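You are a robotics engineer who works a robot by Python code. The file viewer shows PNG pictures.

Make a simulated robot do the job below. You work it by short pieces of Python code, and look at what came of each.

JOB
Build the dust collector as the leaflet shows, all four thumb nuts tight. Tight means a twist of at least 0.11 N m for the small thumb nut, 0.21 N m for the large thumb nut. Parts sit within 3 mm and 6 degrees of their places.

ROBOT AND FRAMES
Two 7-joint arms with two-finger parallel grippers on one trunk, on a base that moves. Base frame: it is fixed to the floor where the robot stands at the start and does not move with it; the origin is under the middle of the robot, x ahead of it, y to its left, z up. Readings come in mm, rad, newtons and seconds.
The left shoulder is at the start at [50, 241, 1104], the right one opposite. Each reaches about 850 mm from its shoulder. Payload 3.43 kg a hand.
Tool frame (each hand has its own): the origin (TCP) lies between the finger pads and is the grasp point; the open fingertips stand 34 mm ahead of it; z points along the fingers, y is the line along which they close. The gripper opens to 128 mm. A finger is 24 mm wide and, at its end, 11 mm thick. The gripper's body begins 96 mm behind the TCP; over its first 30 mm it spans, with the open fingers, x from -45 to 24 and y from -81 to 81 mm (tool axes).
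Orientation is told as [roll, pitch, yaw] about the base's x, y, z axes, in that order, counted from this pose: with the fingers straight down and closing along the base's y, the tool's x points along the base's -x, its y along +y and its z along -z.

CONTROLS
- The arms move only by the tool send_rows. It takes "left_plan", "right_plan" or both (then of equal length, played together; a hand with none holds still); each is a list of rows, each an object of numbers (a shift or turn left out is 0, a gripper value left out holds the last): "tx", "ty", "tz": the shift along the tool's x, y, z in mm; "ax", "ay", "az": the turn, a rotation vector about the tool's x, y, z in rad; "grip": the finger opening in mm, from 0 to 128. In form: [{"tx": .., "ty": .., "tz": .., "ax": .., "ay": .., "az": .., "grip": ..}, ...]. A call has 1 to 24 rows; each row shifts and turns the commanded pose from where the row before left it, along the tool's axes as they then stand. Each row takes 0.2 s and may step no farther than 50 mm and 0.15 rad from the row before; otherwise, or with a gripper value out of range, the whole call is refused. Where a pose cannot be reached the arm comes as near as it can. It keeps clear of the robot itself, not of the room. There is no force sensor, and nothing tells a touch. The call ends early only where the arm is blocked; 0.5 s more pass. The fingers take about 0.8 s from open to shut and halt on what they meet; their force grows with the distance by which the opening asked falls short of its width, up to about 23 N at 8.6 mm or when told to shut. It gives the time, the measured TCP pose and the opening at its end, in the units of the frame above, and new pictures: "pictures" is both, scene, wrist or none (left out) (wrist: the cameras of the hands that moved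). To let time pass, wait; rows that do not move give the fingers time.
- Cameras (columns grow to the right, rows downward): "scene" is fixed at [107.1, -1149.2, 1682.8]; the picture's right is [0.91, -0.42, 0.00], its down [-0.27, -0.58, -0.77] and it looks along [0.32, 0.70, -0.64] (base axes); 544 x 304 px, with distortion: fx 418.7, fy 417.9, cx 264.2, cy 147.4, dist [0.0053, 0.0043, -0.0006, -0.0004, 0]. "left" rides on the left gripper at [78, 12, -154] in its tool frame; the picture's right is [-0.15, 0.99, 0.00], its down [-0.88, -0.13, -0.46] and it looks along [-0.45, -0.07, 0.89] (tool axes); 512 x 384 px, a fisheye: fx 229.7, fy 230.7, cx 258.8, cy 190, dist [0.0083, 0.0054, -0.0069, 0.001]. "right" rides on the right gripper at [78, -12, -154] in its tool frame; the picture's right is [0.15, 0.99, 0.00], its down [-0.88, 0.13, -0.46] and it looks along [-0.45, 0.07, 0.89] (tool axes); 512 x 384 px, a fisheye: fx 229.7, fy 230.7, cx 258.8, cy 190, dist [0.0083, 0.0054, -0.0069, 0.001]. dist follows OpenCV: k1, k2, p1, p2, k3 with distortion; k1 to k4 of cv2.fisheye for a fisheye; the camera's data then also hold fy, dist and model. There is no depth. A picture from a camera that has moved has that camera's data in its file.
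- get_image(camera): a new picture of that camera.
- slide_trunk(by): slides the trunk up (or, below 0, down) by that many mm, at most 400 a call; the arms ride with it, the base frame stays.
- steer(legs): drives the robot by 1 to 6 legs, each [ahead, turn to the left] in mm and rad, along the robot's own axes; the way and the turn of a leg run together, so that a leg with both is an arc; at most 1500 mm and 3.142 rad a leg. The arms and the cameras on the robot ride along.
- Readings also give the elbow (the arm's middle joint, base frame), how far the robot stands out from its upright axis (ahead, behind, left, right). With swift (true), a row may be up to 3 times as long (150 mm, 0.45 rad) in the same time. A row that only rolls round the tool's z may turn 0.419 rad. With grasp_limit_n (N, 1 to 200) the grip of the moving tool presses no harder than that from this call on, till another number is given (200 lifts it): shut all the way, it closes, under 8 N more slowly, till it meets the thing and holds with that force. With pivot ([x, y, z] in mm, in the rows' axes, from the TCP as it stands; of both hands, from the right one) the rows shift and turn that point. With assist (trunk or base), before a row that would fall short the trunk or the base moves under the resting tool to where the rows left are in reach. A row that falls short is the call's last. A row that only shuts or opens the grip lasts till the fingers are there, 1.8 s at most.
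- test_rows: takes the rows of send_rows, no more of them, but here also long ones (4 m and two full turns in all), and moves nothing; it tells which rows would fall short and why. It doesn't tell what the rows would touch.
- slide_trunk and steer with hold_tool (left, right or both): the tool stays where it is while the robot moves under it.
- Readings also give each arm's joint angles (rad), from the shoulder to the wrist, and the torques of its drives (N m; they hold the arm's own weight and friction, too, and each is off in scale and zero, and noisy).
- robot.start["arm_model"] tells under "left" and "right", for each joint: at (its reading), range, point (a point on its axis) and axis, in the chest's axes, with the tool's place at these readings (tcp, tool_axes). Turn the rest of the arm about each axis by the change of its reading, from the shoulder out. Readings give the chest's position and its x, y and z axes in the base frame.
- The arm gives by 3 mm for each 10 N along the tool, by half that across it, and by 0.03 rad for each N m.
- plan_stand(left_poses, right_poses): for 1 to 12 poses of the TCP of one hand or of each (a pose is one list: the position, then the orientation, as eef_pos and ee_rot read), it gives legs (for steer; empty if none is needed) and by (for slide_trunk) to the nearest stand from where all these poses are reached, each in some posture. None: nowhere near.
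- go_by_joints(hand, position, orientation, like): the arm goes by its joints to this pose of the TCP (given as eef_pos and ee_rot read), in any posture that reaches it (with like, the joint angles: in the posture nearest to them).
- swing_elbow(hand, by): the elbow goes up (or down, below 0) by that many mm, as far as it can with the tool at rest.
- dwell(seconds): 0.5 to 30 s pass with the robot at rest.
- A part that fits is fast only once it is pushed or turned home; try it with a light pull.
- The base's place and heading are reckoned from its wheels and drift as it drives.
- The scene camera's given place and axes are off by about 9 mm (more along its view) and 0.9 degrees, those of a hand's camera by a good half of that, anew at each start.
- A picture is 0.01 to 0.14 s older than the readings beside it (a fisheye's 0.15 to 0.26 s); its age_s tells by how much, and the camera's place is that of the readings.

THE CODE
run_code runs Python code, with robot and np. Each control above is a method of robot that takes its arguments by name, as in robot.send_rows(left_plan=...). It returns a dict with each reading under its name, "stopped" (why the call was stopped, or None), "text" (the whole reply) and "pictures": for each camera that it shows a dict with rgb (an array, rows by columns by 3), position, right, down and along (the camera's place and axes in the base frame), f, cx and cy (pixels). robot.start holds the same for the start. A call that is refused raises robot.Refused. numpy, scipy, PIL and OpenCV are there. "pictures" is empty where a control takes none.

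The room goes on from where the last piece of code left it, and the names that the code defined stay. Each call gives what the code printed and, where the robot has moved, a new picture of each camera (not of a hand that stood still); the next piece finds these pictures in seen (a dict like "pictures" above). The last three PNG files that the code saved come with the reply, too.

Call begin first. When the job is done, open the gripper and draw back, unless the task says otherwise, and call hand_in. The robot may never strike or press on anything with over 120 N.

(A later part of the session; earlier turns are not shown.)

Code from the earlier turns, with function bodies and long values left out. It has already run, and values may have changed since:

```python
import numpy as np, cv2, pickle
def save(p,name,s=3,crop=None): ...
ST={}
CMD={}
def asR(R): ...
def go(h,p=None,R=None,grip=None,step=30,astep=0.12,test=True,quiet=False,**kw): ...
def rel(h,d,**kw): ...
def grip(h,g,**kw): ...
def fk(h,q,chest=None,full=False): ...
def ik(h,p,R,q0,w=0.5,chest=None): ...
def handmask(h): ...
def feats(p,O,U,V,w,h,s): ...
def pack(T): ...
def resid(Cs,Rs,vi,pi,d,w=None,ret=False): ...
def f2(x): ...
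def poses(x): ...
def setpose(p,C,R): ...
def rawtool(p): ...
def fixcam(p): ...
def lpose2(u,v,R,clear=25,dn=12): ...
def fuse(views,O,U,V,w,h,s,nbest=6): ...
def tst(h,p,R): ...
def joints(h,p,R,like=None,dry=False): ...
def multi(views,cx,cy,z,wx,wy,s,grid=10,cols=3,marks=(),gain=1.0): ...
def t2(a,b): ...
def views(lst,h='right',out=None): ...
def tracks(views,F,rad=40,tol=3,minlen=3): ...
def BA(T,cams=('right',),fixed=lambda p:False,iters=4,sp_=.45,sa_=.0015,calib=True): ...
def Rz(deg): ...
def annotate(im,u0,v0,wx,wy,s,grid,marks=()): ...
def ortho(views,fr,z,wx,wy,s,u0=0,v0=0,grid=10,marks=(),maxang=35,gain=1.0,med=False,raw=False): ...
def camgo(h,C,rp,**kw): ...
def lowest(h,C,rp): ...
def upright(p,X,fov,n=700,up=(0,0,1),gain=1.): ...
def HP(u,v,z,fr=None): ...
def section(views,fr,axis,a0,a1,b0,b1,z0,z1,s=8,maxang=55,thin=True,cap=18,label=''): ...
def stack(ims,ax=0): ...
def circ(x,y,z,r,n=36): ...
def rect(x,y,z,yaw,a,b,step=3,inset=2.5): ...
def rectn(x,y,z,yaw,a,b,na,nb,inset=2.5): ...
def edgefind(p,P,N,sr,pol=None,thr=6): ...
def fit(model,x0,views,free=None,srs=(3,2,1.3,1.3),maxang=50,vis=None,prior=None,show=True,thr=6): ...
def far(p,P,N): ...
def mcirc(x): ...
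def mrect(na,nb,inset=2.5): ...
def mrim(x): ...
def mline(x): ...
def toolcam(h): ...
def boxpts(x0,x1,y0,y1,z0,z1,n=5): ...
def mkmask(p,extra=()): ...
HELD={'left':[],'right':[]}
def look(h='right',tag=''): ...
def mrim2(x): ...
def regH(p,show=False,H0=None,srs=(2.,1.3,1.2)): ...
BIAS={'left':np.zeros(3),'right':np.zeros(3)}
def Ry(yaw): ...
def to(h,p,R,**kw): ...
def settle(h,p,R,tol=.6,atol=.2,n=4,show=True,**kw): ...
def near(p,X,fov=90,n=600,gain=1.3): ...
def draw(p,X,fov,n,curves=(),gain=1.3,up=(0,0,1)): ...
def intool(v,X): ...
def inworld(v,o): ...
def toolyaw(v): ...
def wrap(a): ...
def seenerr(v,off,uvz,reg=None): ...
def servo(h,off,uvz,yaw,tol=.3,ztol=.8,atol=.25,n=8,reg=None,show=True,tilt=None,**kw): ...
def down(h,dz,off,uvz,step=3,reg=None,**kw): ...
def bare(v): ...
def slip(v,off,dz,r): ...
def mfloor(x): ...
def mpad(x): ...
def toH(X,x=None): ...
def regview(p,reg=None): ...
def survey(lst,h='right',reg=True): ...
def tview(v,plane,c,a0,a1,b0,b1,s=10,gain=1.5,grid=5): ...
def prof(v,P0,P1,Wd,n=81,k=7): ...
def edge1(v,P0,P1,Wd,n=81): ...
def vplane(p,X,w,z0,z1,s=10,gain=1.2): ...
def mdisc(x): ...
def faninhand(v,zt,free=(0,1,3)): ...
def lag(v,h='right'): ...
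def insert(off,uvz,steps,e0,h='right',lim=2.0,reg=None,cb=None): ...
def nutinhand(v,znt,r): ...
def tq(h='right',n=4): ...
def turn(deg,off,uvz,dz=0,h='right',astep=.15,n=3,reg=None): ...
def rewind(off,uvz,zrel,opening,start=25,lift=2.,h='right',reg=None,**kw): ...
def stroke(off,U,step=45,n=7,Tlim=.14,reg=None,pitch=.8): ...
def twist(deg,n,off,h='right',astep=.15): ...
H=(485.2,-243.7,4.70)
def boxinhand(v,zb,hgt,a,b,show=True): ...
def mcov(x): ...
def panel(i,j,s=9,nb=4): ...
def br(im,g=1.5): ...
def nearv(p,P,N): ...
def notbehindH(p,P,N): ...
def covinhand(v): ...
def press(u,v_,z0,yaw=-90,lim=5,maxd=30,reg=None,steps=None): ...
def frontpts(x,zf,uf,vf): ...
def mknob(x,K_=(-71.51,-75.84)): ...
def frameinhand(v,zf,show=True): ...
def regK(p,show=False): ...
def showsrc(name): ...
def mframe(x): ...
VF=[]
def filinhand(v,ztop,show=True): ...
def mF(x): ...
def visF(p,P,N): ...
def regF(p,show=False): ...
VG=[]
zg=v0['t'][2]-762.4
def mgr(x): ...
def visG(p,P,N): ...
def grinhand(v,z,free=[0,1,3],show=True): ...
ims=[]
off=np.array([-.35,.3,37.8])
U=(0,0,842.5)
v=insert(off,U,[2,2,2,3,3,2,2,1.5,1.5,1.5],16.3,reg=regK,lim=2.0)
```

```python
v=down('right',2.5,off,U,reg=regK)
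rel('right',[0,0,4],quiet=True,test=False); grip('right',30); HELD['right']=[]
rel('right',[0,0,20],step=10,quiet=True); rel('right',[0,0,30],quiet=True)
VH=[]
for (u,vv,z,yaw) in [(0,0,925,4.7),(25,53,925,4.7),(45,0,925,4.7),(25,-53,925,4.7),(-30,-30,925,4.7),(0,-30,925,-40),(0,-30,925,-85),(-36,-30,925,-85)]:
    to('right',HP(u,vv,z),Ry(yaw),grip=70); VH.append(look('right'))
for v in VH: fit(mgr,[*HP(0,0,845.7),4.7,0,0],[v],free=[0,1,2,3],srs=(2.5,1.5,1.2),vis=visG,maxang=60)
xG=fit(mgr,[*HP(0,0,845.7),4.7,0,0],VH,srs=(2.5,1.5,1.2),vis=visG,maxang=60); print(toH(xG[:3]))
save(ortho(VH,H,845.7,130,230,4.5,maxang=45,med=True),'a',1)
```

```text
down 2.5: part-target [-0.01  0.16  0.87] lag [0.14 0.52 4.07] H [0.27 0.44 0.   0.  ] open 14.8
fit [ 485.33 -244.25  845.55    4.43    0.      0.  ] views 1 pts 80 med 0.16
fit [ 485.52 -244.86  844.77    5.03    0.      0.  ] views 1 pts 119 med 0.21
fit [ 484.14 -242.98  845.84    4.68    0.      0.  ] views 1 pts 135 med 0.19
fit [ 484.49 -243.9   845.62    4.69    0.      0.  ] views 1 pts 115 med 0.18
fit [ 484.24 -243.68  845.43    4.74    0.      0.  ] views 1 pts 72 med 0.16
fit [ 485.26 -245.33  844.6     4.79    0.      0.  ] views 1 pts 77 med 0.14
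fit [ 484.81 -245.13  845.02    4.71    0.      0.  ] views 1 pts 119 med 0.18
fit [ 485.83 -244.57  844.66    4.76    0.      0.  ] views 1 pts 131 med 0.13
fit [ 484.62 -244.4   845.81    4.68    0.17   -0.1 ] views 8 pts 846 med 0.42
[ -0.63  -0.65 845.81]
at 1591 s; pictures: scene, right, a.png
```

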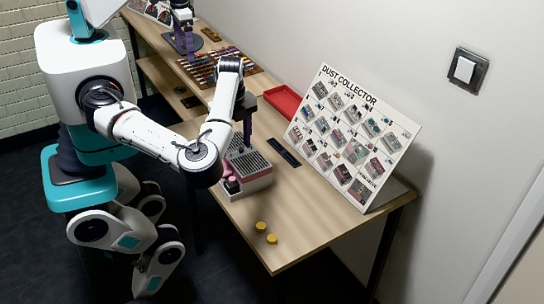

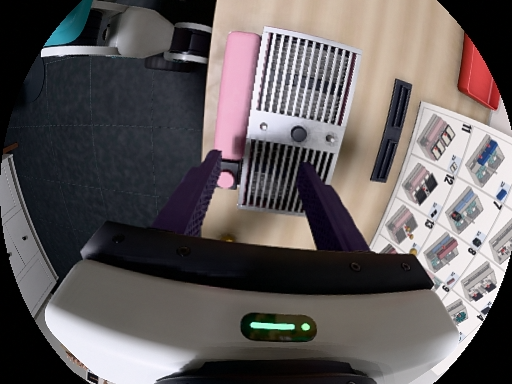

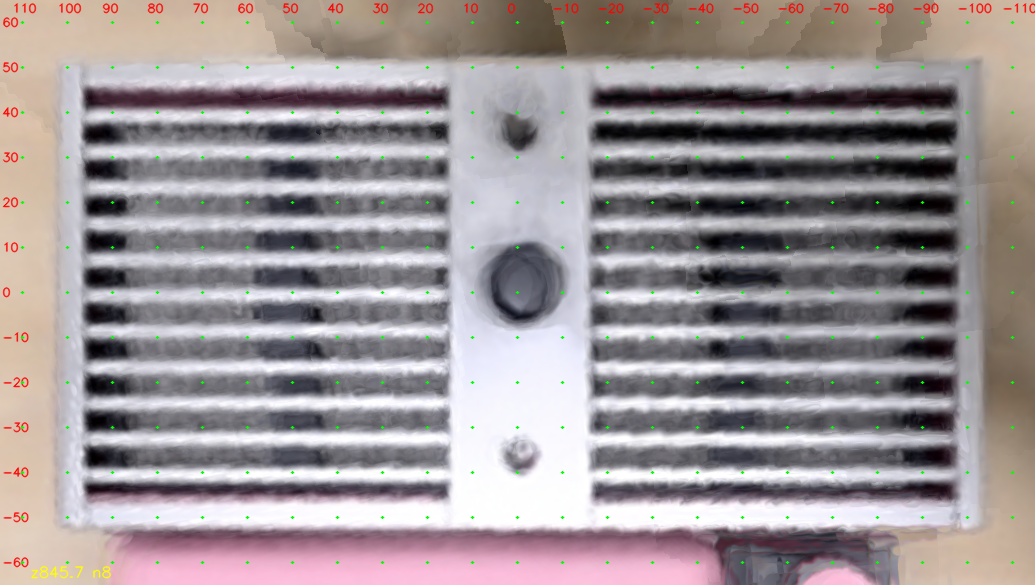

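```python
D=[]
for v in VH:
    g=fit(mgr,[*HP(0,0,845.5),4.7,0,0],[v],free=[0,1,3],srs=(2.5,1.5,1.2),vis=visG,maxang=60,show=False)
    try:
        k=regK(v,True); d=toH(g[:3])[:2]-toH([k[0],k[1],0])[:2]; print('   grille-knob',d, g[3]); D.append(d)
    except Exception as e: print('no knob',e)
to('right',[450,-400,925],Ry(-85),grip=46)
v=settle('right',[440.77,-478.39,830],Ry(-85),n=3,tol=.6)
c=fit(mcirc,[440.77,-478.39,773,14.0],[v],free=[0,1,3],vis=far,maxang=60)
save(draw(v,[440.77,-478.39,768],(100,80),900,[circ(*c)[0]],up=(0,-1,0)),'a',1)
```

```text
fit [ 485.28 -243.55  818.7     4.7     0.  ] views 1 pts 20 med 0.21
   grille-knob [ 0.01 -0.69] 4.416682031002508
fit [ 486.16 -244.    818.7     4.7     0.  ] views 1 pts 20 med 0.18
   grille-knob [-0.86 -0.48] 5.035187514355135
fit [ 484.83 -242.73  818.7     4.7     0.  ] views 1 pts 20 med 0.22
   grille-knob [-0.69 -0.19] 4.697904771241117
fit [ 484.34 -243.64  818.7     4.7     0.  ] views 1 pts 20 med 0.4
   grille-knob [ 0.15 -0.22] 4.693986053121023
fit [ 484.73 -243.66  818.7     4.7     0.  ] views 1 pts 20 med 0.21
   grille-knob [-0.5  -0.02] 4.70105119208859
fit [ 485.12 -244.32  818.7     4.7     0.  ] views 1 pts 20 med 0.18
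   grille-knob [-0.38 -1.19] 4.802090602432576
no knob need at least one array to concatenate
fit [ 485.47 -243.09  818.7     4.7     0.  ] views 1 pts 13 med 0.12
   grille-knob [ 0.05 -1.47] 4.831450616034988
settle 2 err [-0.75 -0.54 -0.1 ] [ 0.28 -0.13 -0.4 ] bias [-0.43 -3.5   7.49] [-0.25 -0.05  0.06]
fit [ 440.48 -479.07  773.     14.11] views 1 pts 22 med 0.1
at 1597 s; pictures: scene, right, a.png
```

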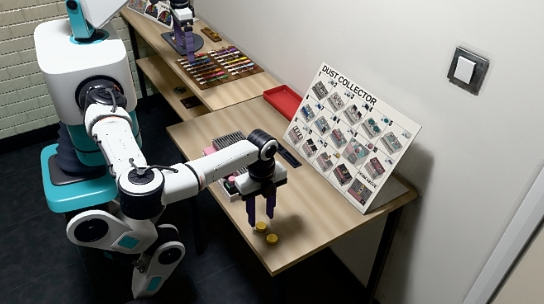

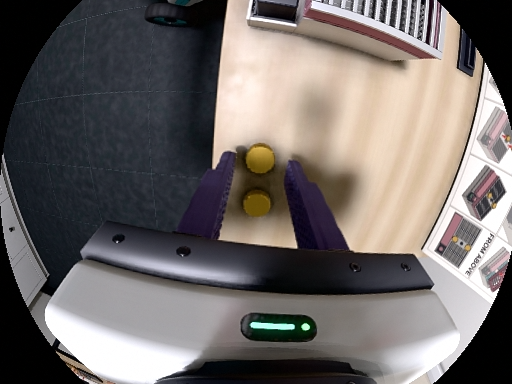

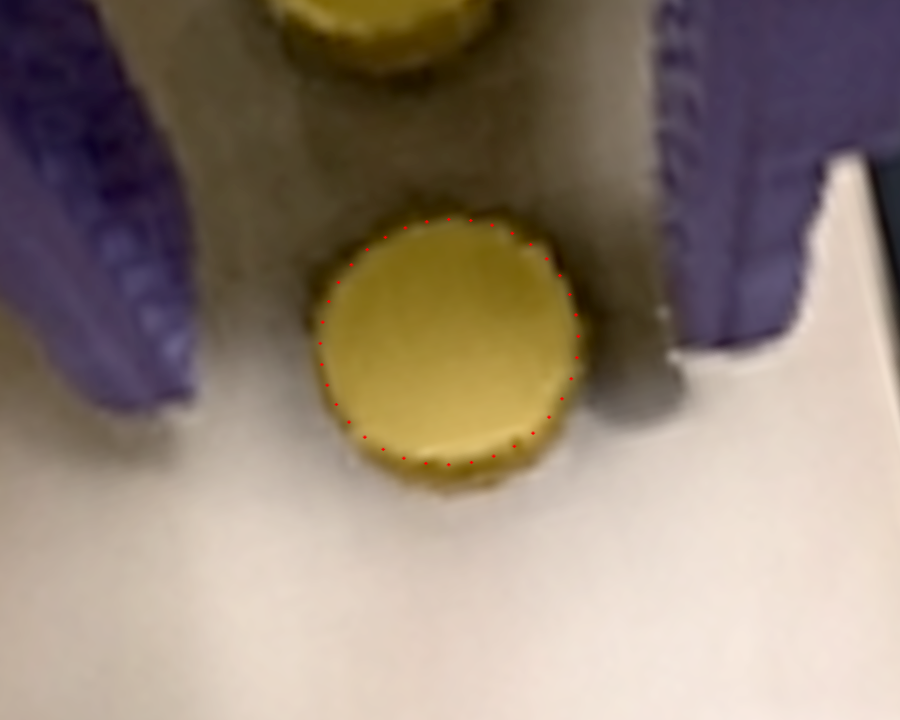

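```python
v=settle('right',[440.6,-478.7,796.5],Ry(-85),grip=42,n=4,tol=.5,step=10)
o=nutinhand(v,v['t'][2]-773,14.1)
grip('right',0); v0=look('right'); print('open',ST['right_opening'],v0['t'])
znt=v0['t'][2]-773; o0=nutinhand(v0,znt,14.1)
rel('right',[0,0,15],step=8,quiet=True); rel('right',[0,0,50],quiet=True)
v1=look('right'); o1=nutinhand(v1,znt,14.1); print('open',ST['right_opening'])
save(stack([tview(q,'z',znt,-25,25,-25,25,9,1.3) for q in (v0,v1)],1),'a',1)
```

```text
settle 2 err [ 0.21 -0.09  0.17] [-0.17  0.08  0.14] bias [-1.03 -4.18  6.93] [-0.23 -0.13 -0.04]
nut [-0.87 -0.23 23.67] 14.11
open 28.1 [ 440.72 -478.54  796.67]
nut [-0.68  0.17 23.67] 14.05
nut [-0.24  1.3  23.67] 13.75
open 28.1
at 1605 s; pictures: scene, right, a.png
```

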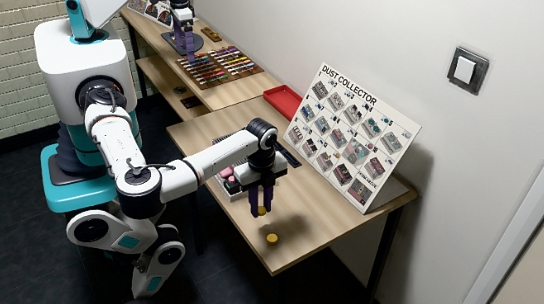

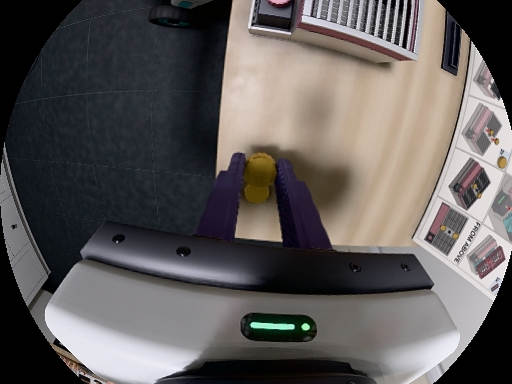

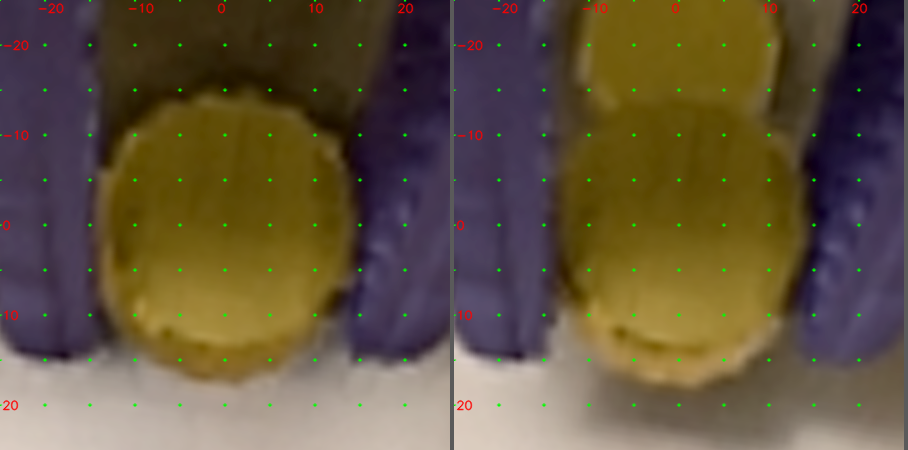

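```python
GU,GV,GZ=-.35,-.4,845.5
def mG(x):
    c=HP(GU,GV,0,(x[0],x[1],x[3])); P,N=rectn(c[0],c[1],x[2]+GZ-818.7,x[3],103.9,205.9,24,48,3); return P,N
def regG(p,show=False):
    return np.r_[fit(mG,[H[0],H[1],818.7,H[2]],[p],free=[0,1,2,3],srs=(2.5,1.5,1.2),vis=far,maxang=65,prior=[.02,.02,.7,.3],show=show),0]
off=np.array([-.5,.2,36.7]); HELD['right']=[np.vstack([circ(0,0,z,16)[0] for z in(23,37.5)])]
rel('right',[0,0,70],quiet=True)
to('right',HP(36,0,930),Ry(4.7),astep=.14)
U=(35.85,0.05,GZ)
v=servo('right',off,(U[0],U[1],872),0,reg=regG,n=3,tol=.6,step=10)
regG(v,True); regK(v,True); o1=nutinhand(v,znt,14.1)
save(draw(v,HP(0,0,845),(250,170),1000,[mG(regG(v))[0]],up=(1,0,0)),'a',1)
```

```text
servo 1 err [ 0.16 -0.04 -0.21] [ 0.1  -0.05 -0.03] H [-0.35 -0.26  0.44 -0.06] bias [ 0.29 -4.63  6.09]
fit [ 484.85 -243.96  819.14    4.64] views 1 pts 121 med 0.14
fit [ 484.68 -243.82  818.7     4.7     0.  ] views 1 pts 20 med 0.13
nut [-0.56  0.27 23.67] 13.84
at 1612 s; pictures: scene, right, a.png
```

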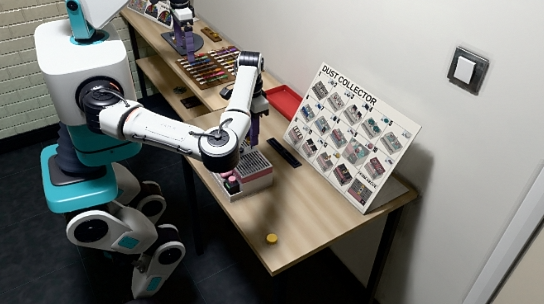

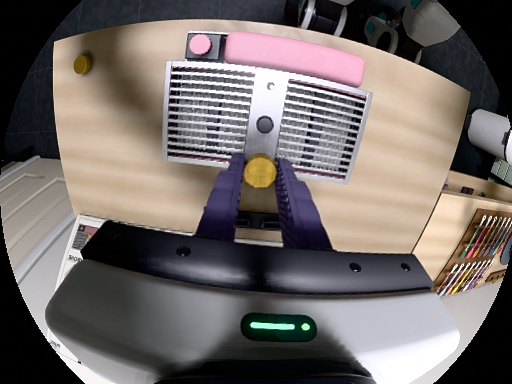

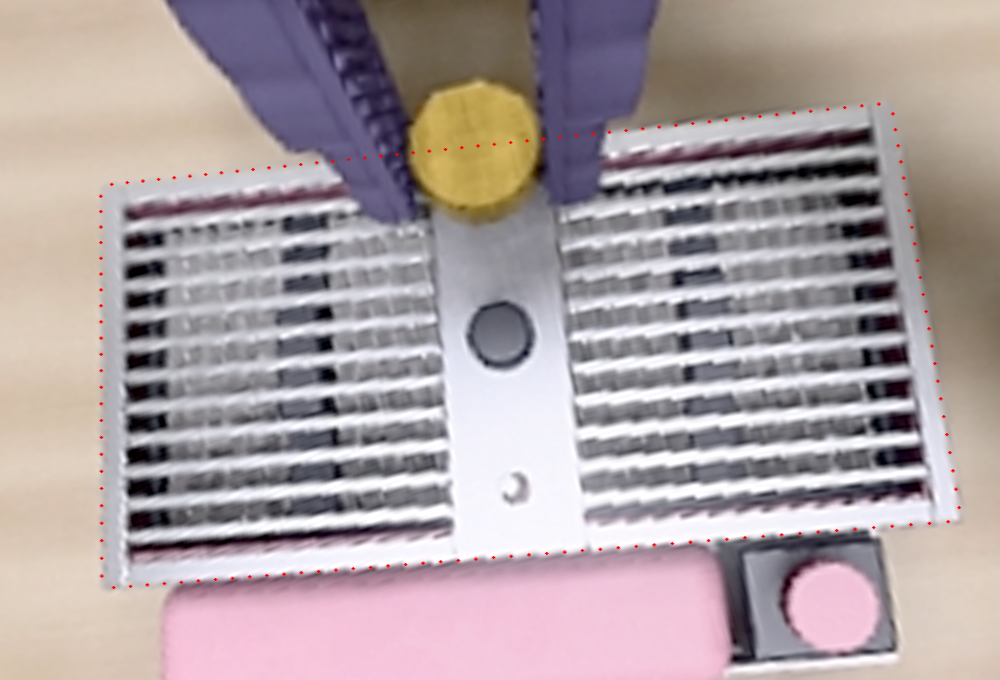

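```python
off=np.array([-.55,.22,36.7])
v=servo('right',off,(U[0],U[1],859),0,reg=regG,n=7,tol=.3,step=5)
e0=seenerr(v,off,U,regG)[0][2]
v=insert(off,U,[1.5,1.5,1.5,2,2,1.5,1.5,1.5,1.5,1.5],e0,reg=regG,lim=1.6)
o1=nutinhand(v,znt,14.1); print(tq())
```

```text
servo 6 err [ 0.36 -0.06  0.4 ] [ 0.11  0.04 -0.01] H [-0.73  0.16  0.41 -0.04] bias [ 0.59 -4.7   5.85]
down 1.5: part-target [-0.43  0.39 12.05] lag [-0.3   0.15 -0.09] H [ 0.11 -0.21 -0.13  0.05] open 28.1
down 1.5: part-target [-0.16  0.4  10.39] lag [-0.63  0.57  0.7 ] H [-0.46  0.25  0.81 -0.01] open 28.1
down 1.5: part-target [0.17 0.32 9.29] lag [-0.25  0.32  0.8 ] H [-0.35  0.04  0.51 -0.05] open 28.1
down 2.0: part-target [0.15 0.13 6.98] lag [-0.95  0.04  0.55] H [-1.12 -0.01  0.58 -0.05] open 28.1
down 2.0: part-target [ 0.72 -0.01  4.56] lag [ 0.39  0.1  -0.12] H [-0.24  0.15  0.32  0.03] open 28.1
down 1.5: part-target [ 0.73 -0.03  4.54] lag [0.35 0.09 1.39] H [-0.29  0.22  0.35  0.  ] open 28.1
down 1.5: part-target [ 0.76 -0.02  4.55] lag [0.31 0.08 2.85] H [-0.35  0.21  0.31 -0.02] open 28.1
contact: behind by 2.15 at 4.55
nut [-0.56  0.35 23.67] 13.78
(np.float64(0.085), np.float64(0.021794494717703367))
at 1627 s; pictures: scene, right
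```

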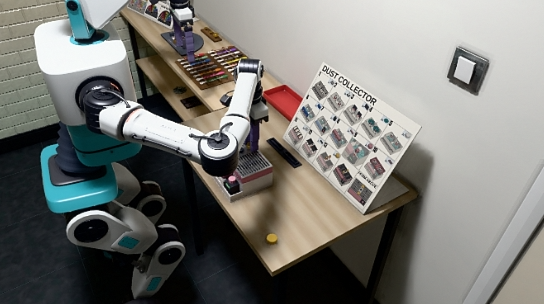

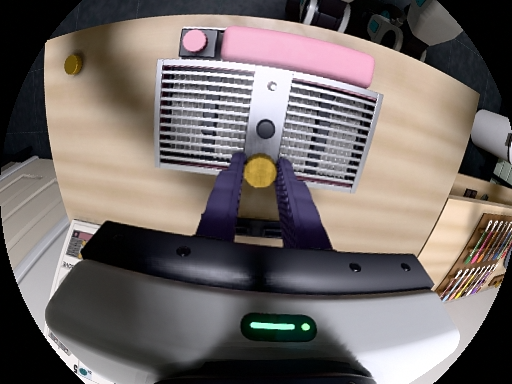

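```python
rel('right',[0,0,.8],quiet=True,test=False)
v,e,T,x=turn(24,off,U,reg=regG)
v,e,T,x=turn(24,off,U,reg=regG)
o1=nutinhand(v,znt,14.1)
save(tview(v,'z',znt,-45,45,-30,55,9,1.2),'a',1)
```

```text
yaw -19 part [0.58 0.28 4.78] lag [1.29 0.13 1.7 ] alag [-0.14 -0.21 -0.19] T7 0.09 0.097 H [ 0.85 -0.28 -0.28  0.07] open 28.1 j7 -1.824
yaw -44 part [0.47 0.43 4.7 ] lag [ 0.51 -0.31  2.13] alag [-0.11 -0.   -0.26] T7 0.10 0.053 H [ 0.03 -0.77  0.23 -0.08] open 28.1 j7 -1.405
nut [-0.97  0.18 23.68] 13.94
at 1633 s; pictures: scene, right, a.png
```

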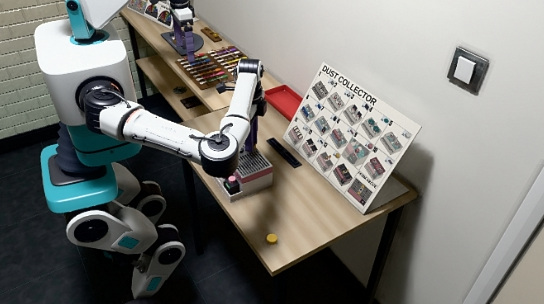

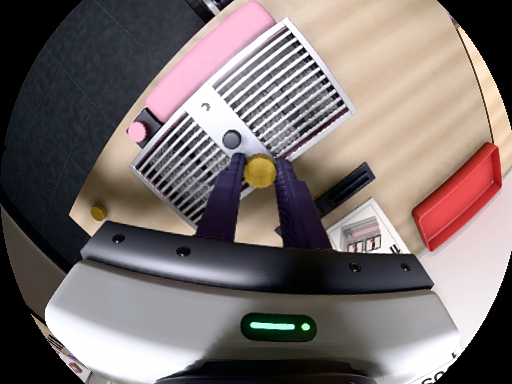

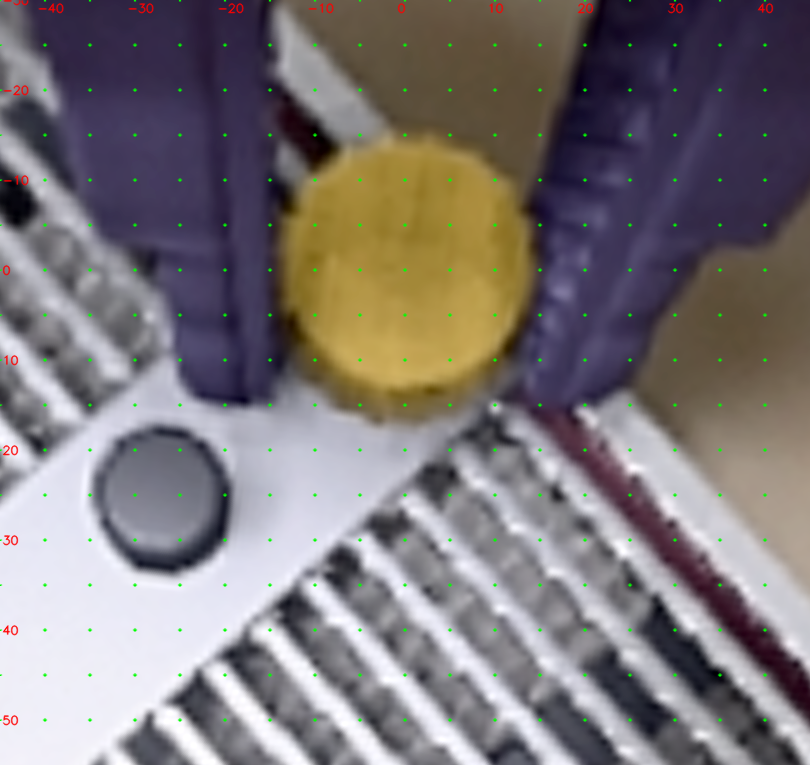

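```python
rel('right',[0,0,2],quiet=True,test=False); grip('right',36); robot.dwell(seconds=.5)
rel('right',[0,0,18],step=9,quiet=True,test=False); HELD['right']=[]
off=np.array([0,.2,36.5]); Y0=-131.5-H[2]
v=servo('right',off,(U[0],U[1],GZ+22),Y0,tol=.5,n=4,reg=regG,astep=.14)
regG(v,True)
def nutseen(v,z,c=None,r=14.0,show=False):
    c=HP(U[0],U[1],z) if c is None else c
    return fit(mcirc,[*c,r],[bare(v)],free=[0,1,3],show=show,vis=far,prior=[.02,.02,0,.3],maxang=60)
c=nutseen(v,GZ+4.5+13,show=True); print(toH(c[:3]))
save(draw(v,HP(20,0,850),(160,120),960,[circ(*c)[0],mG(regG(v))[0]],up=(-1,0,0)),'a',1)
```

```text
servo 3 err [0.3  0.74 0.14] [-0.04  0.14  0.02] H [-1.23 -0.59  0.   -0.02] bias [-0.25 -3.9   5.91]
fit [ 483.97 -244.29  818.7     4.68] views 1 pts 47 med 0.08
fit [ 520.15 -240.4   863.     13.99] views 1 pts 21 med 0.18
[ 35.11   0.42 863.  ]
at 1642 s; pictures: scene, right, a.png
```

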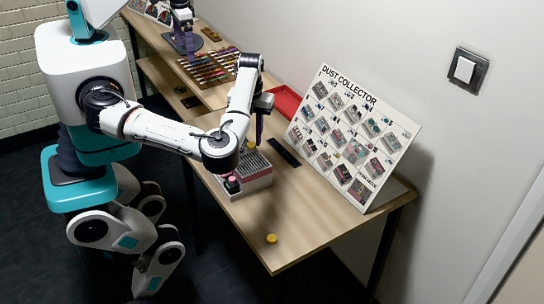

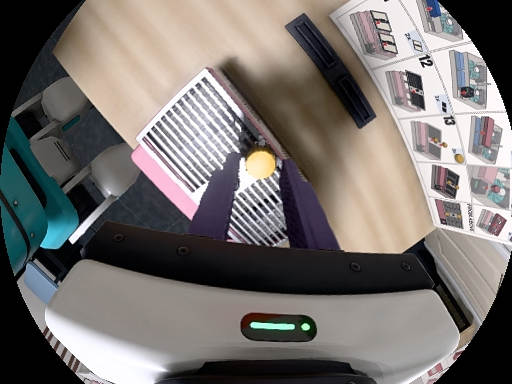

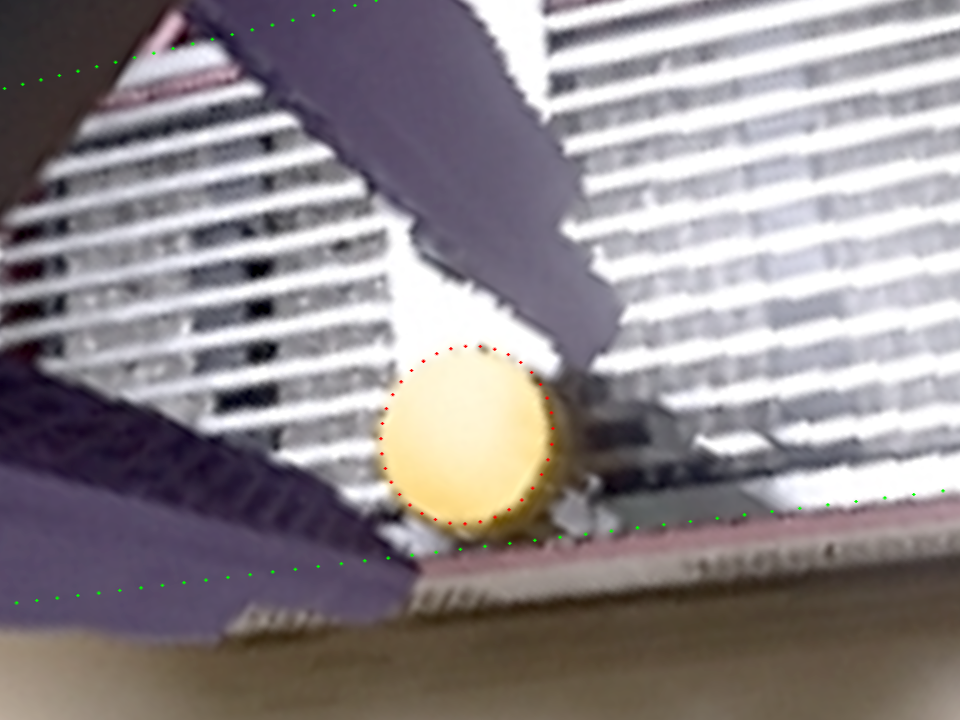

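```python
def regG2(p,show=False):
    return np.r_[fit(mG,[H[0],H[1],818.7,H[2]],[p],free=[0,1,2,3],srs=(2.,1.3,1.0),maxang=65,prior=[.02,.02,.7,.3],show=show),0]
regG2(v,True)
zn=4.6
v=servo('right',off,(U[0],U[1],GZ+zn),Y0,tol=.45,n=4,reg=regG2,step=5)
znt=23.5
o=nutinhand(v,znt,14.0)
save(tview(v,'z',znt,-45,45,-45,45,8,1.),'a',1)
```

```text
fit [ 484.6  -244.42  819.7     4.69] views 1 pts 73 med 0.1
servo 3 err [-0.08  0.25 -0.11] [-0.05  0.08 -0.08] H [ 0.84 -0.51  0.24  0.12] bias [-0.77 -3.89  5.91]
nut [-0.01  0.57 23.5 ] 13.92
at 1646 s; pictures: scene, right, a.png
```

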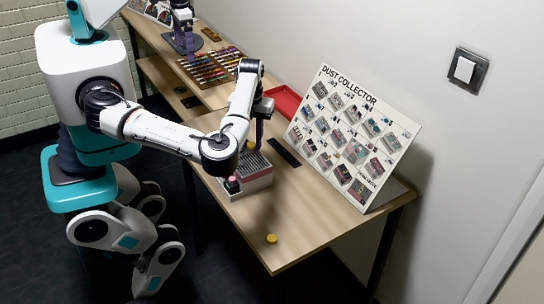

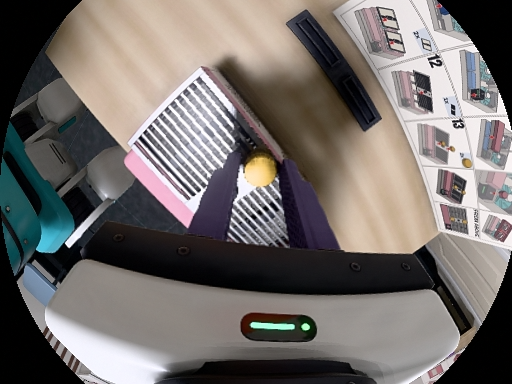

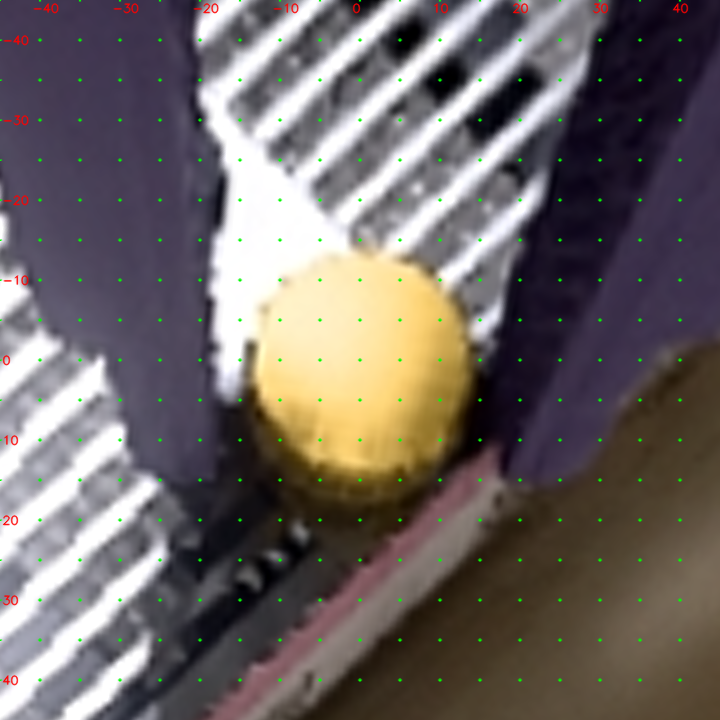

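```python
def nutz(v,x,z0):
    """height of the nut's underside over its seat, from its top circle with the axis on the stud"""
    c=HP(U[0],U[1],z0+13+GZ+x[2]-818.7,(x[0],x[1],x[3]))
    f=fit(mcirc,[*c,13.95],[bare(v)],free=[0,1],show=False,vis=far,maxang=60)
    d=c[:2]-v['position'][:2]; D=np.linalg.norm(d); dz=((f[:2]-c[:2])@d/D)*(v['position'][2]-c[2])/D
    return z0+dz,intool(v,f[:3])
def spin(deg,dz=0,astep=.15,h='right'):
    p0,Ra=CMD[h]; Rn=Rz(-deg)@Ra; go(h,p0+Ra@off-Rn@off+[0,0,dz],Rn,astep=astep,quiet=True,test=False)
def cycle(zn,deg=90,pr=1.2,pitch=1.,reg=None,h='right',op=36):
    grip(h,0); g0=ST[h+'_opening']; rel(h,[0,0,-pr],quiet=True,test=False)
    spin(deg/2,-pitch*deg/720); t1=ST[h+'_joint torques'][6]; g1=ST[h+'_opening']
    spin(deg/2,-pitch*deg/720); t2=ST[h+'_joint torques'][6]; g2=ST[h+'_opening']
    v=look(h); t3=ST[h+'_joint torques'][6]; e,x=seenerr(v,off,U,reg)
    rel(h,[0,0,pr],quiet=True,test=False); grip(h,op); robot.dwell(seconds=.5)
    spin(-deg); v2=look(h); e2,x2=seenerr(v2,off,U,reg); z,o=nutz(v2,x2,zn)
    print('open',g0,g1,g2,'T7',t1,t2,t3,'end',e,'| back',e2,'nutz %.2f'%z,o[:2],'Hyaw %.2f'%(x2[3]-H[2]))
    return v2,z,e2,max(t1,t2,t3),(g0,g1,g2)
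for i in range(4):
    v,z,e,T,g=cycle(zn,reg=regG2); zn-=.25
    if T>.2: break
```

```text
open 28.3 28.3 28.3 T7 0.13 0.1 0.05 end [0.32 0.31 4.73] | back [0.43 0.4  4.65] nutz 2.80 [ 0.04 -0.58] Hyaw -0.12
open 28.1 28.0 28.0 T7 0.13 0.08 0.01 end [0.46 0.02 4.55] | back [-0.26  0.57  3.84] nutz 2.01 [ 0.55 -0.24] Hyaw 0.08
open 28.1 28.1 28.1 T7 0.11 0.1 0.04 end [0.59 0.14 4.54] | back [0.14 0.85 4.65] nutz 0.88 [0.57 0.05] Hyaw -0.16
open 28.2 28.1 28.1 T7 0.13 0.08 0.07 end [0.49 0.08 4.71] | back [0.06 0.94 3.91] nutz 0.30 [0.69 0.27] Hyaw -0.17
at 1684 s; pictures: scene
```

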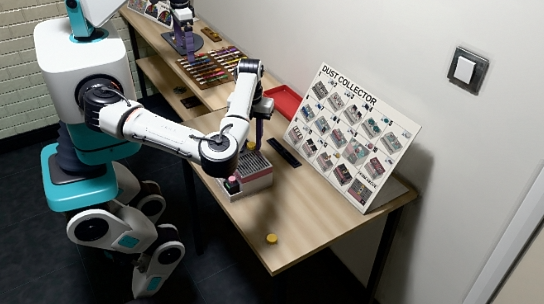

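```python
def nutsurvey(uu,z0,lst):
    V=[]
    for (u,vv,z,yaw) in lst:
        to('right',HP(u,vv,z),Ry(yaw),astep=.14); V.append(look('right'))
    # register each view on the grille, then fit the nut's top
    W=[]
    for v in V:
        x=regG2(v); q=dict(v); q['position']=v['position']-np.r_[x[0]-H[0],x[1]-H[1],x[2]-818.7]; W.append(q)
    c=fit(mcirc,[*HP(uu,0,z0),14.0],W,vis=far,maxang=62); print('nut top',toH(c[:3]),'over grille',round(c[2]-GZ,2))
    k=fit(mcirc,[*HP(GU,GV,857.8),7.8],W,vis=far,maxang=62); print('knob top',toH(k[:3]),'over grille',round(k[2]-GZ,2))
    return V,W,c
rel('right',[0,0,25],step=10,quiet=True)
V,W,c=nutsurvey(36,861,[(36,-50,915,-85),(36,100,915,-85),(36,175,915,-85),(-20,0,915,4.7),(36,60,915,4.7),(36,-60,915,4.7),(80,0,915,4.7)])
save(stack([draw(W[i],HP(18,0,852),(90,50),540,[circ(*c)[0]],gain=1.1) for i in (0,3,4)],0),'a',1)
```

```text
fit [ 521.54 -240.7   861.71   14.1 ] views 5 pts 110 med 0.27
nut top [ 36.47   0.01 861.71] over grille 16.21
fit [ 485.01 -244.03  858.03    7.72] views 5 pts 120 med 0.14
knob top [ -0.21  -0.32 858.03] over grille 12.53
at 1698 s; pictures: scene, right, a.png
```

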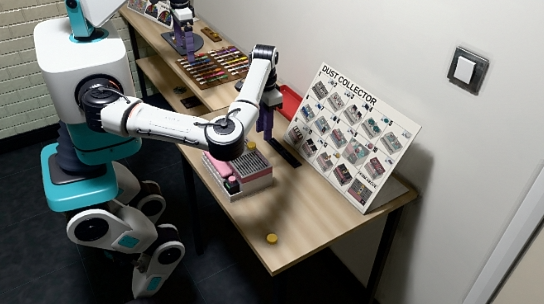

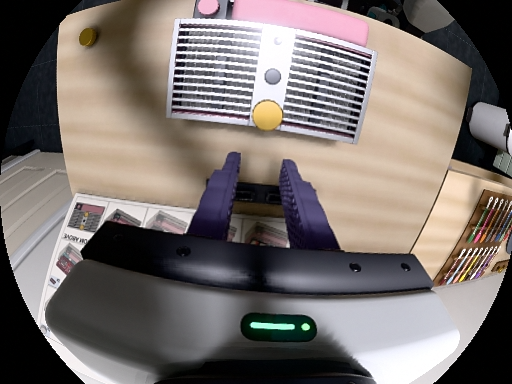

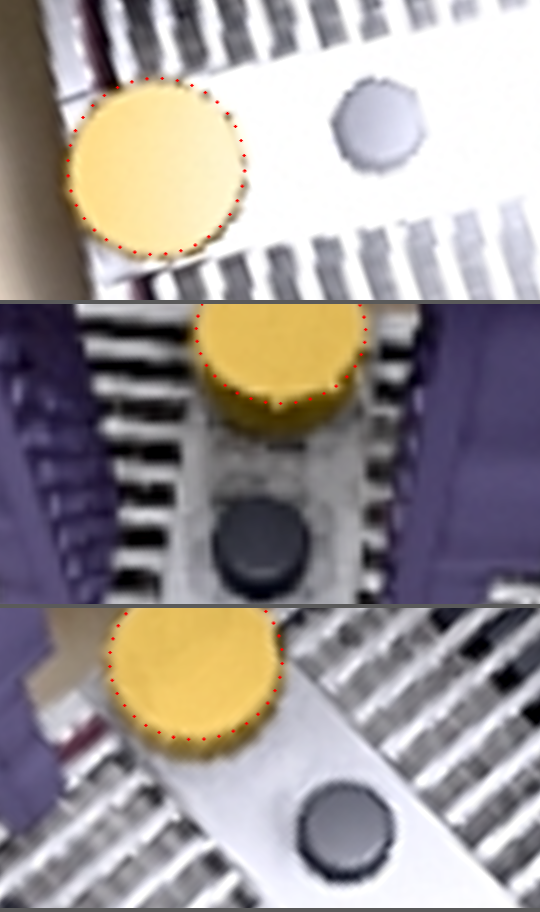

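```python
to('right',HP(36,0,905),Ry(4.7))
v=servo('right',off,(U[0],U[1],GZ+22),Y0,tol=.6,n=3,reg=regG2,astep=.14)
zn=3.2
v=servo('right',off,(U[0]+.3,U[1],GZ+zn),Y0,tol=.45,n=5,reg=regG2,step=5); o=nutinhand(v,23.5,14.)
for i in range(6):
    v,z,e,T,g=cycle(zn,reg=regG2); zn-=.25
    if T>.2 or max(g)-g[0]>.5: print('resists'); break
```

```text
servo 2 err [-0.25 -0.1  -0.27] [-0.11 -0.    0.09] H [ 0.06 -2.18  0.9  -0.16] bias [ 0.12 -3.78  5.91]
servo 4 err [0.2  0.01 0.14] [-0.16 -0.02  0.22] H [ 0.38 -1.6   1.02  0.18] bias [-0.16 -3.78  5.57]
nut [-0.17 -0.68 23.5 ] 13.59
open 28.2 28.2 28.2 T7 0.09 0.09 0.06 end [ 0.62 -0.05  3.77] | back [-0.1   0.03  2.29] nutz 1.20 [ 0.74 -0.65] Hyaw 0.31
open 28.0 28.0 28.0 T7 0.1 0.1 0.01 end [ 0.46 -0.04  3.13] | back [-0.03  0.09  2.42] nutz 1.16 [ 0.56 -0.42] Hyaw 0.00
open 27.8 27.8 27.8 T7 0.1 0.11 0.08 end [0.32 0.19 4.  ] | back [-0.28  0.72  3.08] nutz 0.46 [0.45 0.12] Hyaw -0.13
open 28.1 28.1 28.1 T7 0.06 0.08 0.07 end [0.28 0.33 3.26] | back [-0.06  0.05  2.81] nutz 0.72 [ 0.58 -0.59] Hyaw -0.05
open 28.4 28.4 28.4 T7 0.13 0.04 0.06 end [0.4  0.26 3.32] | back [-0.64 -0.01  3.02] nutz 1.71 [0.53 0.03] Hyaw 0.03
open 28.2 28.2 28.2 T7 0.08 0.01 0.02 end [0.18 0.35 3.14] | back [0.44 0.72 3.12] nutz -0.24 [-0.05 -0.53] Hyaw -0.11
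at 1769 s; pictures: scene, right
```

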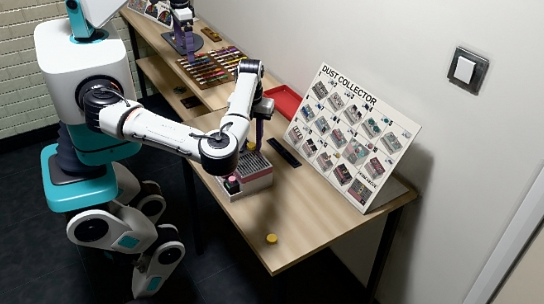

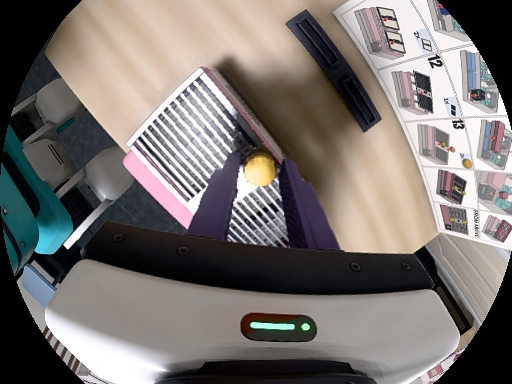

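```python
zn=1.5
v=servo('right',off,(U[0]+.3,U[1],GZ+zn),Y0,tol=.5,ztol=.5,n=4,reg=regG2,step=5)
for i in range(8):
    v,z,e,T,g=cycle(zn,reg=regG2); zn-=.25
    if T>.2 or max(g)-g[0]>.5: print('resists'); break
```

```text
servo 3 err [-0.24 -0.11  0.03] [-0.05 -0.1  -0.12] H [ 0.8  -1.26  0.73  0.06] bias [-0.86 -3.55  6.7 ]
open 28.0 28.0 28.0 T7 0.1 0.14 0.05 end [0.23 0.37 1.62] | back [0.52 0.38 1.25] nutz -0.36 [ 0.15 -0.25] Hyaw -0.09
open 28.0 28.0 28.0 T7 0.11 0.13 0.1 end [ 0.8  -0.05  1.73] | back [0.35 0.35 2.11] nutz -0.22 [-0.01 -0.47] Hyaw -0.07
open 27.9 27.9 27.9 T7 0.12 0.06 0.06 end [0.56 0.1  2.38] | back [ 0.31 -0.    1.56] nutz -0.37 [ 0.18 -0.99] Hyaw 0.09
open 28.2 28.2 28.2 T7 0.08 0.09 0.04 end [0.52 0.05 1.92] | back [0.65 0.2  1.89] nutz -0.35 [-0.21 -0.96] Hyaw -0.13
open 28.5 28.4 28.4 T7 0.12 0.11 0.05 end [ 0.69 -0.17  1.99] | back [-0.27 -0.13  0.59] nutz -1.35 [ 0.91 -0.42] Hyaw 0.01
open 28.3 28.2 27.0 T7 0.23 0.24 0.12 end [ 0.71 -0.23  1.53] | back [0.03 0.25 1.54] nutz -0.66 [ 0.   -0.55] Hyaw -0.11
resists
at 1831 s; pictures: scene
```

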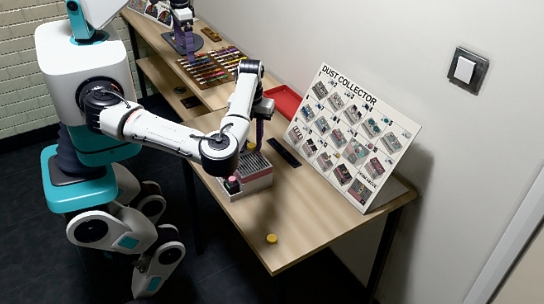

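```python
v=servo('right',off,(U[0]+.3,U[1],GZ-.2),Y0+3,tol=.5,ztol=.5,n=4,reg=regG2,step=5)
grip('right',0); print('open',ST['right_opening'],tq())
out=twist(6,15,off)
v=look('right'); print(seenerr(v,off,U,regG2),toolyaw(v))
```

```text
servo 3 err [-0.24  0.56 -0.5 ] [-0.11  0.01  0.01] H [ 0.5  -0.21  1.04  0.01] bias [-1.2  -3.29  8.38]
open 27.2 (np.float64(0.045), np.float64(0.005000000000000001))
T7 [0.28, 0.29, 0.32, 0.35, 0.34, 0.33, 0.32, 0.38, 0.37, 0.38, 0.43, 0.4, 0.32, 0.27, 0.17]
open [27.2, 27.2, 27.2, 27.2, 27.2, 27.6, 27.6, 27.6, 27.6, 27.6, 27.7, 27.7, 27.9, 28.2, 28.1]
(array([ 1.01, -0.25,  0.44]), array([ 485.  , -243.66,  819.34,    4.4 ,    0.  ])) 141.56286748472283
at 1846 s; pictures: scene, right
```

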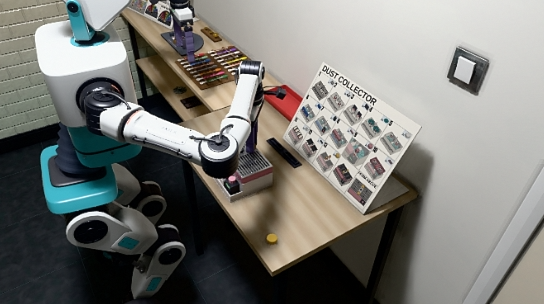

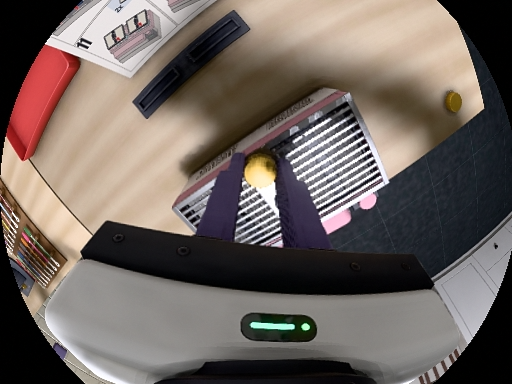

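```python
grip('right',36); robot.dwell(seconds=.5); spin(-90)
v=servo('right',off,(U[0]+.3,U[1],GZ-.2),Y0+3,tol=.5,ztol=.6,n=4,reg=regG2,step=5)
grip('right',0); print('open',ST['right_opening'],tq())
out=twist(5,18,off)
v=look('right'); print(seenerr(v,off,U,regG2),toolyaw(v))
```

```text
servo 0 err [0.3  0.15 0.06] [ 0.02 -0.06  0.07] H [ 0.68 -0.78  0.48 -0.13] bias [-1.2  -3.29  8.38]
open 28.1 (np.float64(0.052500000000000005), np.float64(0.019202864369671523))
T7 [0.12, 0.15, 0.36, 0.33, 0.33, 0.3, 0.22, 0.18, 0.23, 0.17, 0.2, 0.21, 0.15, 0.36, 0.42, 0.33, 0.26, 0.23]
open [27.5, 27.6, 27.0, 27.1, 27.4, 27.8, 27.9, 28.0, 28.0, 28.0, 28.1, 27.8, 27.3, 27.2, 27.7, 28.0, 28.4, 28.4]
(array([ 1.33, -0.42,  1.69]), array([ 485.28, -244.28,  818.71,    4.23,    0.  ])) 141.66509634387438
at 1864 s; pictures: scene
```

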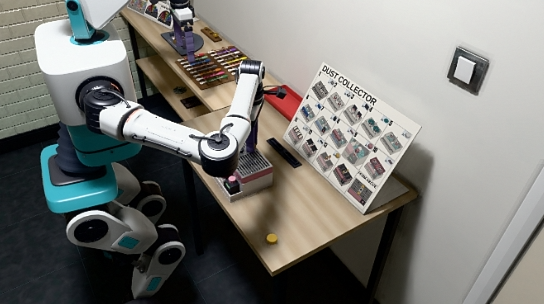

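```python
grip('right',36); robot.dwell(seconds=.5)
rel('right',[0,0,22],step=8,quiet=True,test=False); rel('right',[0,0,25],quiet=True)
to('right',HP(36,0,930),Ry(-85),astep=.14,grip=44)
v=look('right'); regG(v,True)
to('right',[449.3,-530.8,930],Ry(-85))
BIAS['right'][2]=6.5
v=settle('right',[449.33,-530.79,825],Ry(-85),n=3,tol=.6)
c=fit(mcirc,[449.33,-530.79,773,14.0],[v],free=[0,1,3],vis=far,maxang=60)
save(draw(v,[449.33,-530.79,768],(100,80),700,[circ(*c)[0]],up=(0,-1,0)),'a',1)
```

```text
fit [ 486.17 -244.83  819.      4.33] views 1 pts 127 med 0.15
settle 2 err [ 0.11 -1.16  0.86] [-0.27  0.22  0.33] bias [-2.2  -2.66  8.6 ] [ 0.37  0.03 -0.52]
fit [ 449.47 -531.19  773.     14.42] views 1 pts 22 med 0.1
at 1878 s; pictures: scene, right, a.png
```

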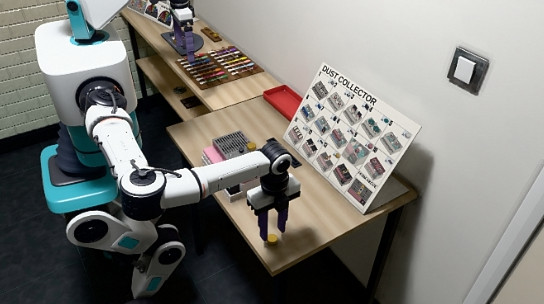

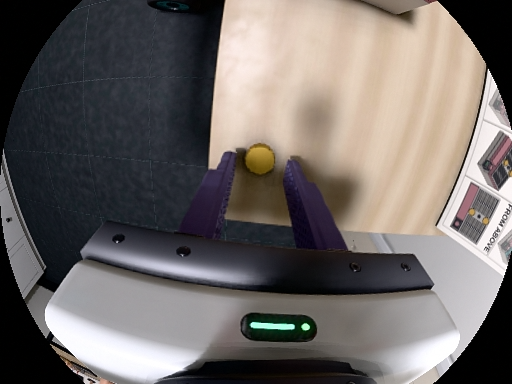

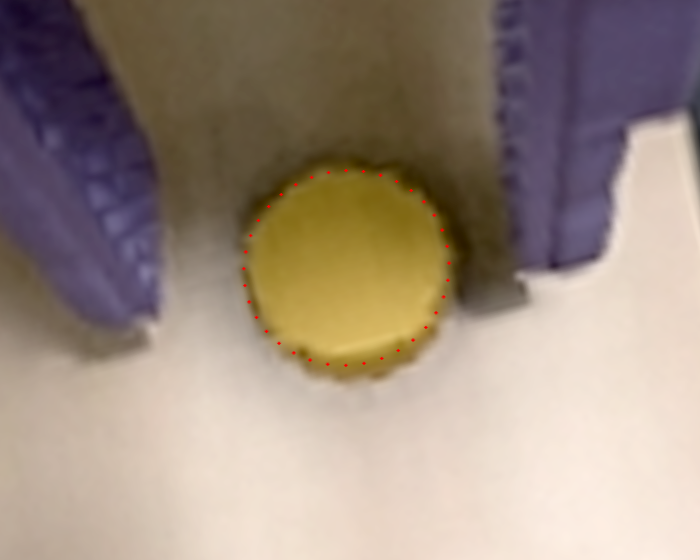

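```python
v=settle('right',[449.4,-531.0,796.5],Ry(-85),grip=42,n=4,tol=.6,step=10)
o=nutinhand(v,v['t'][2]-773,14.1)
grip('right',0); v0=look('right'); print('open',ST['right_opening'],v0['t'])
znt=v0['t'][2]-773; o0=nutinhand(v0,znt,14.1)
rel('right',[0,0,15],step=8,quiet=True); rel('right',[0,0,115],quiet=True)
v1=look('right'); o1=nutinhand(v1,znt,14.1); print('open',ST['right_opening'])
HELD['right']=[np.vstack([circ(0,0,z,16)[0] for z in(23,37.5)])]
to('right',HP(0,-30,930),Ry(4.7),astep=.14)
VS=[]
for (u,vv,z) in [(10,0,925),(45,0,925),(20,45,925),(20,-45,925),(-5,0,915)]:
    to('right',HP(u,vv,z),Ry(4.7)); v=look('right'); VS.append(v); regG(v,True); regK(v,True)
o1=nutinhand(v,znt,14.1)
save(stack([ortho(VS,H,z,24,24,14,u0=-36,v0=0,grid=5,maxang=45) for z in (845.5,851,857)],1),'a',1)
```

```text
settle 1 err [-0.44  0.02 -0.34] [-0.09 -0.19 -0.1 ] bias [-1.78 -2.73  8.09] [ 0.22  0.2  -0.35]
nut [-0.08  0.74 23.17] 13.92
open 28.1 [ 448.95 -530.99  796.16]
nut [-0.15  0.54 23.17] 13.91
nut [ 0.11 -0.55 23.16] 13.84
open 28.1
fit [ 485.04 -243.91  818.51    4.32] views 1 pts 68 med 0.13
fit [ 484.67 -243.5   818.7     4.7     0.  ] views 1 pts 20 med 0.18
fit [ 485.23 -243.6   818.82    4.31] views 1 pts 128 med 0.18
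fit [ 485.18 -243.4   818.7     4.7     0.  ] views 1 pts 20 med 0.27
fit [ 485.49 -243.96  818.49    4.49] views 1 pts 117 med 0.23
fit [ 484.98 -243.35  818.7     4.7     0.  ] views 1 pts 20 med 0.21
fit [ 484.34 -243.81  818.43    4.33] views 1 pts 119 med 0.14
fit [ 483.6  -243.59  818.7     4.7     0.  ] views 1 pts 20 med 0.35
fit [ 484.8  -244.17  818.6     4.13] views 1 pts 71 med 0.16
fit [ 484.1  -243.78  818.7     4.7     0.  ] views 1 pts 20 med 0.16
nut [-0.12  0.31 23.17] 13.77
at 1894 s; pictures: scene, right, a.png
```

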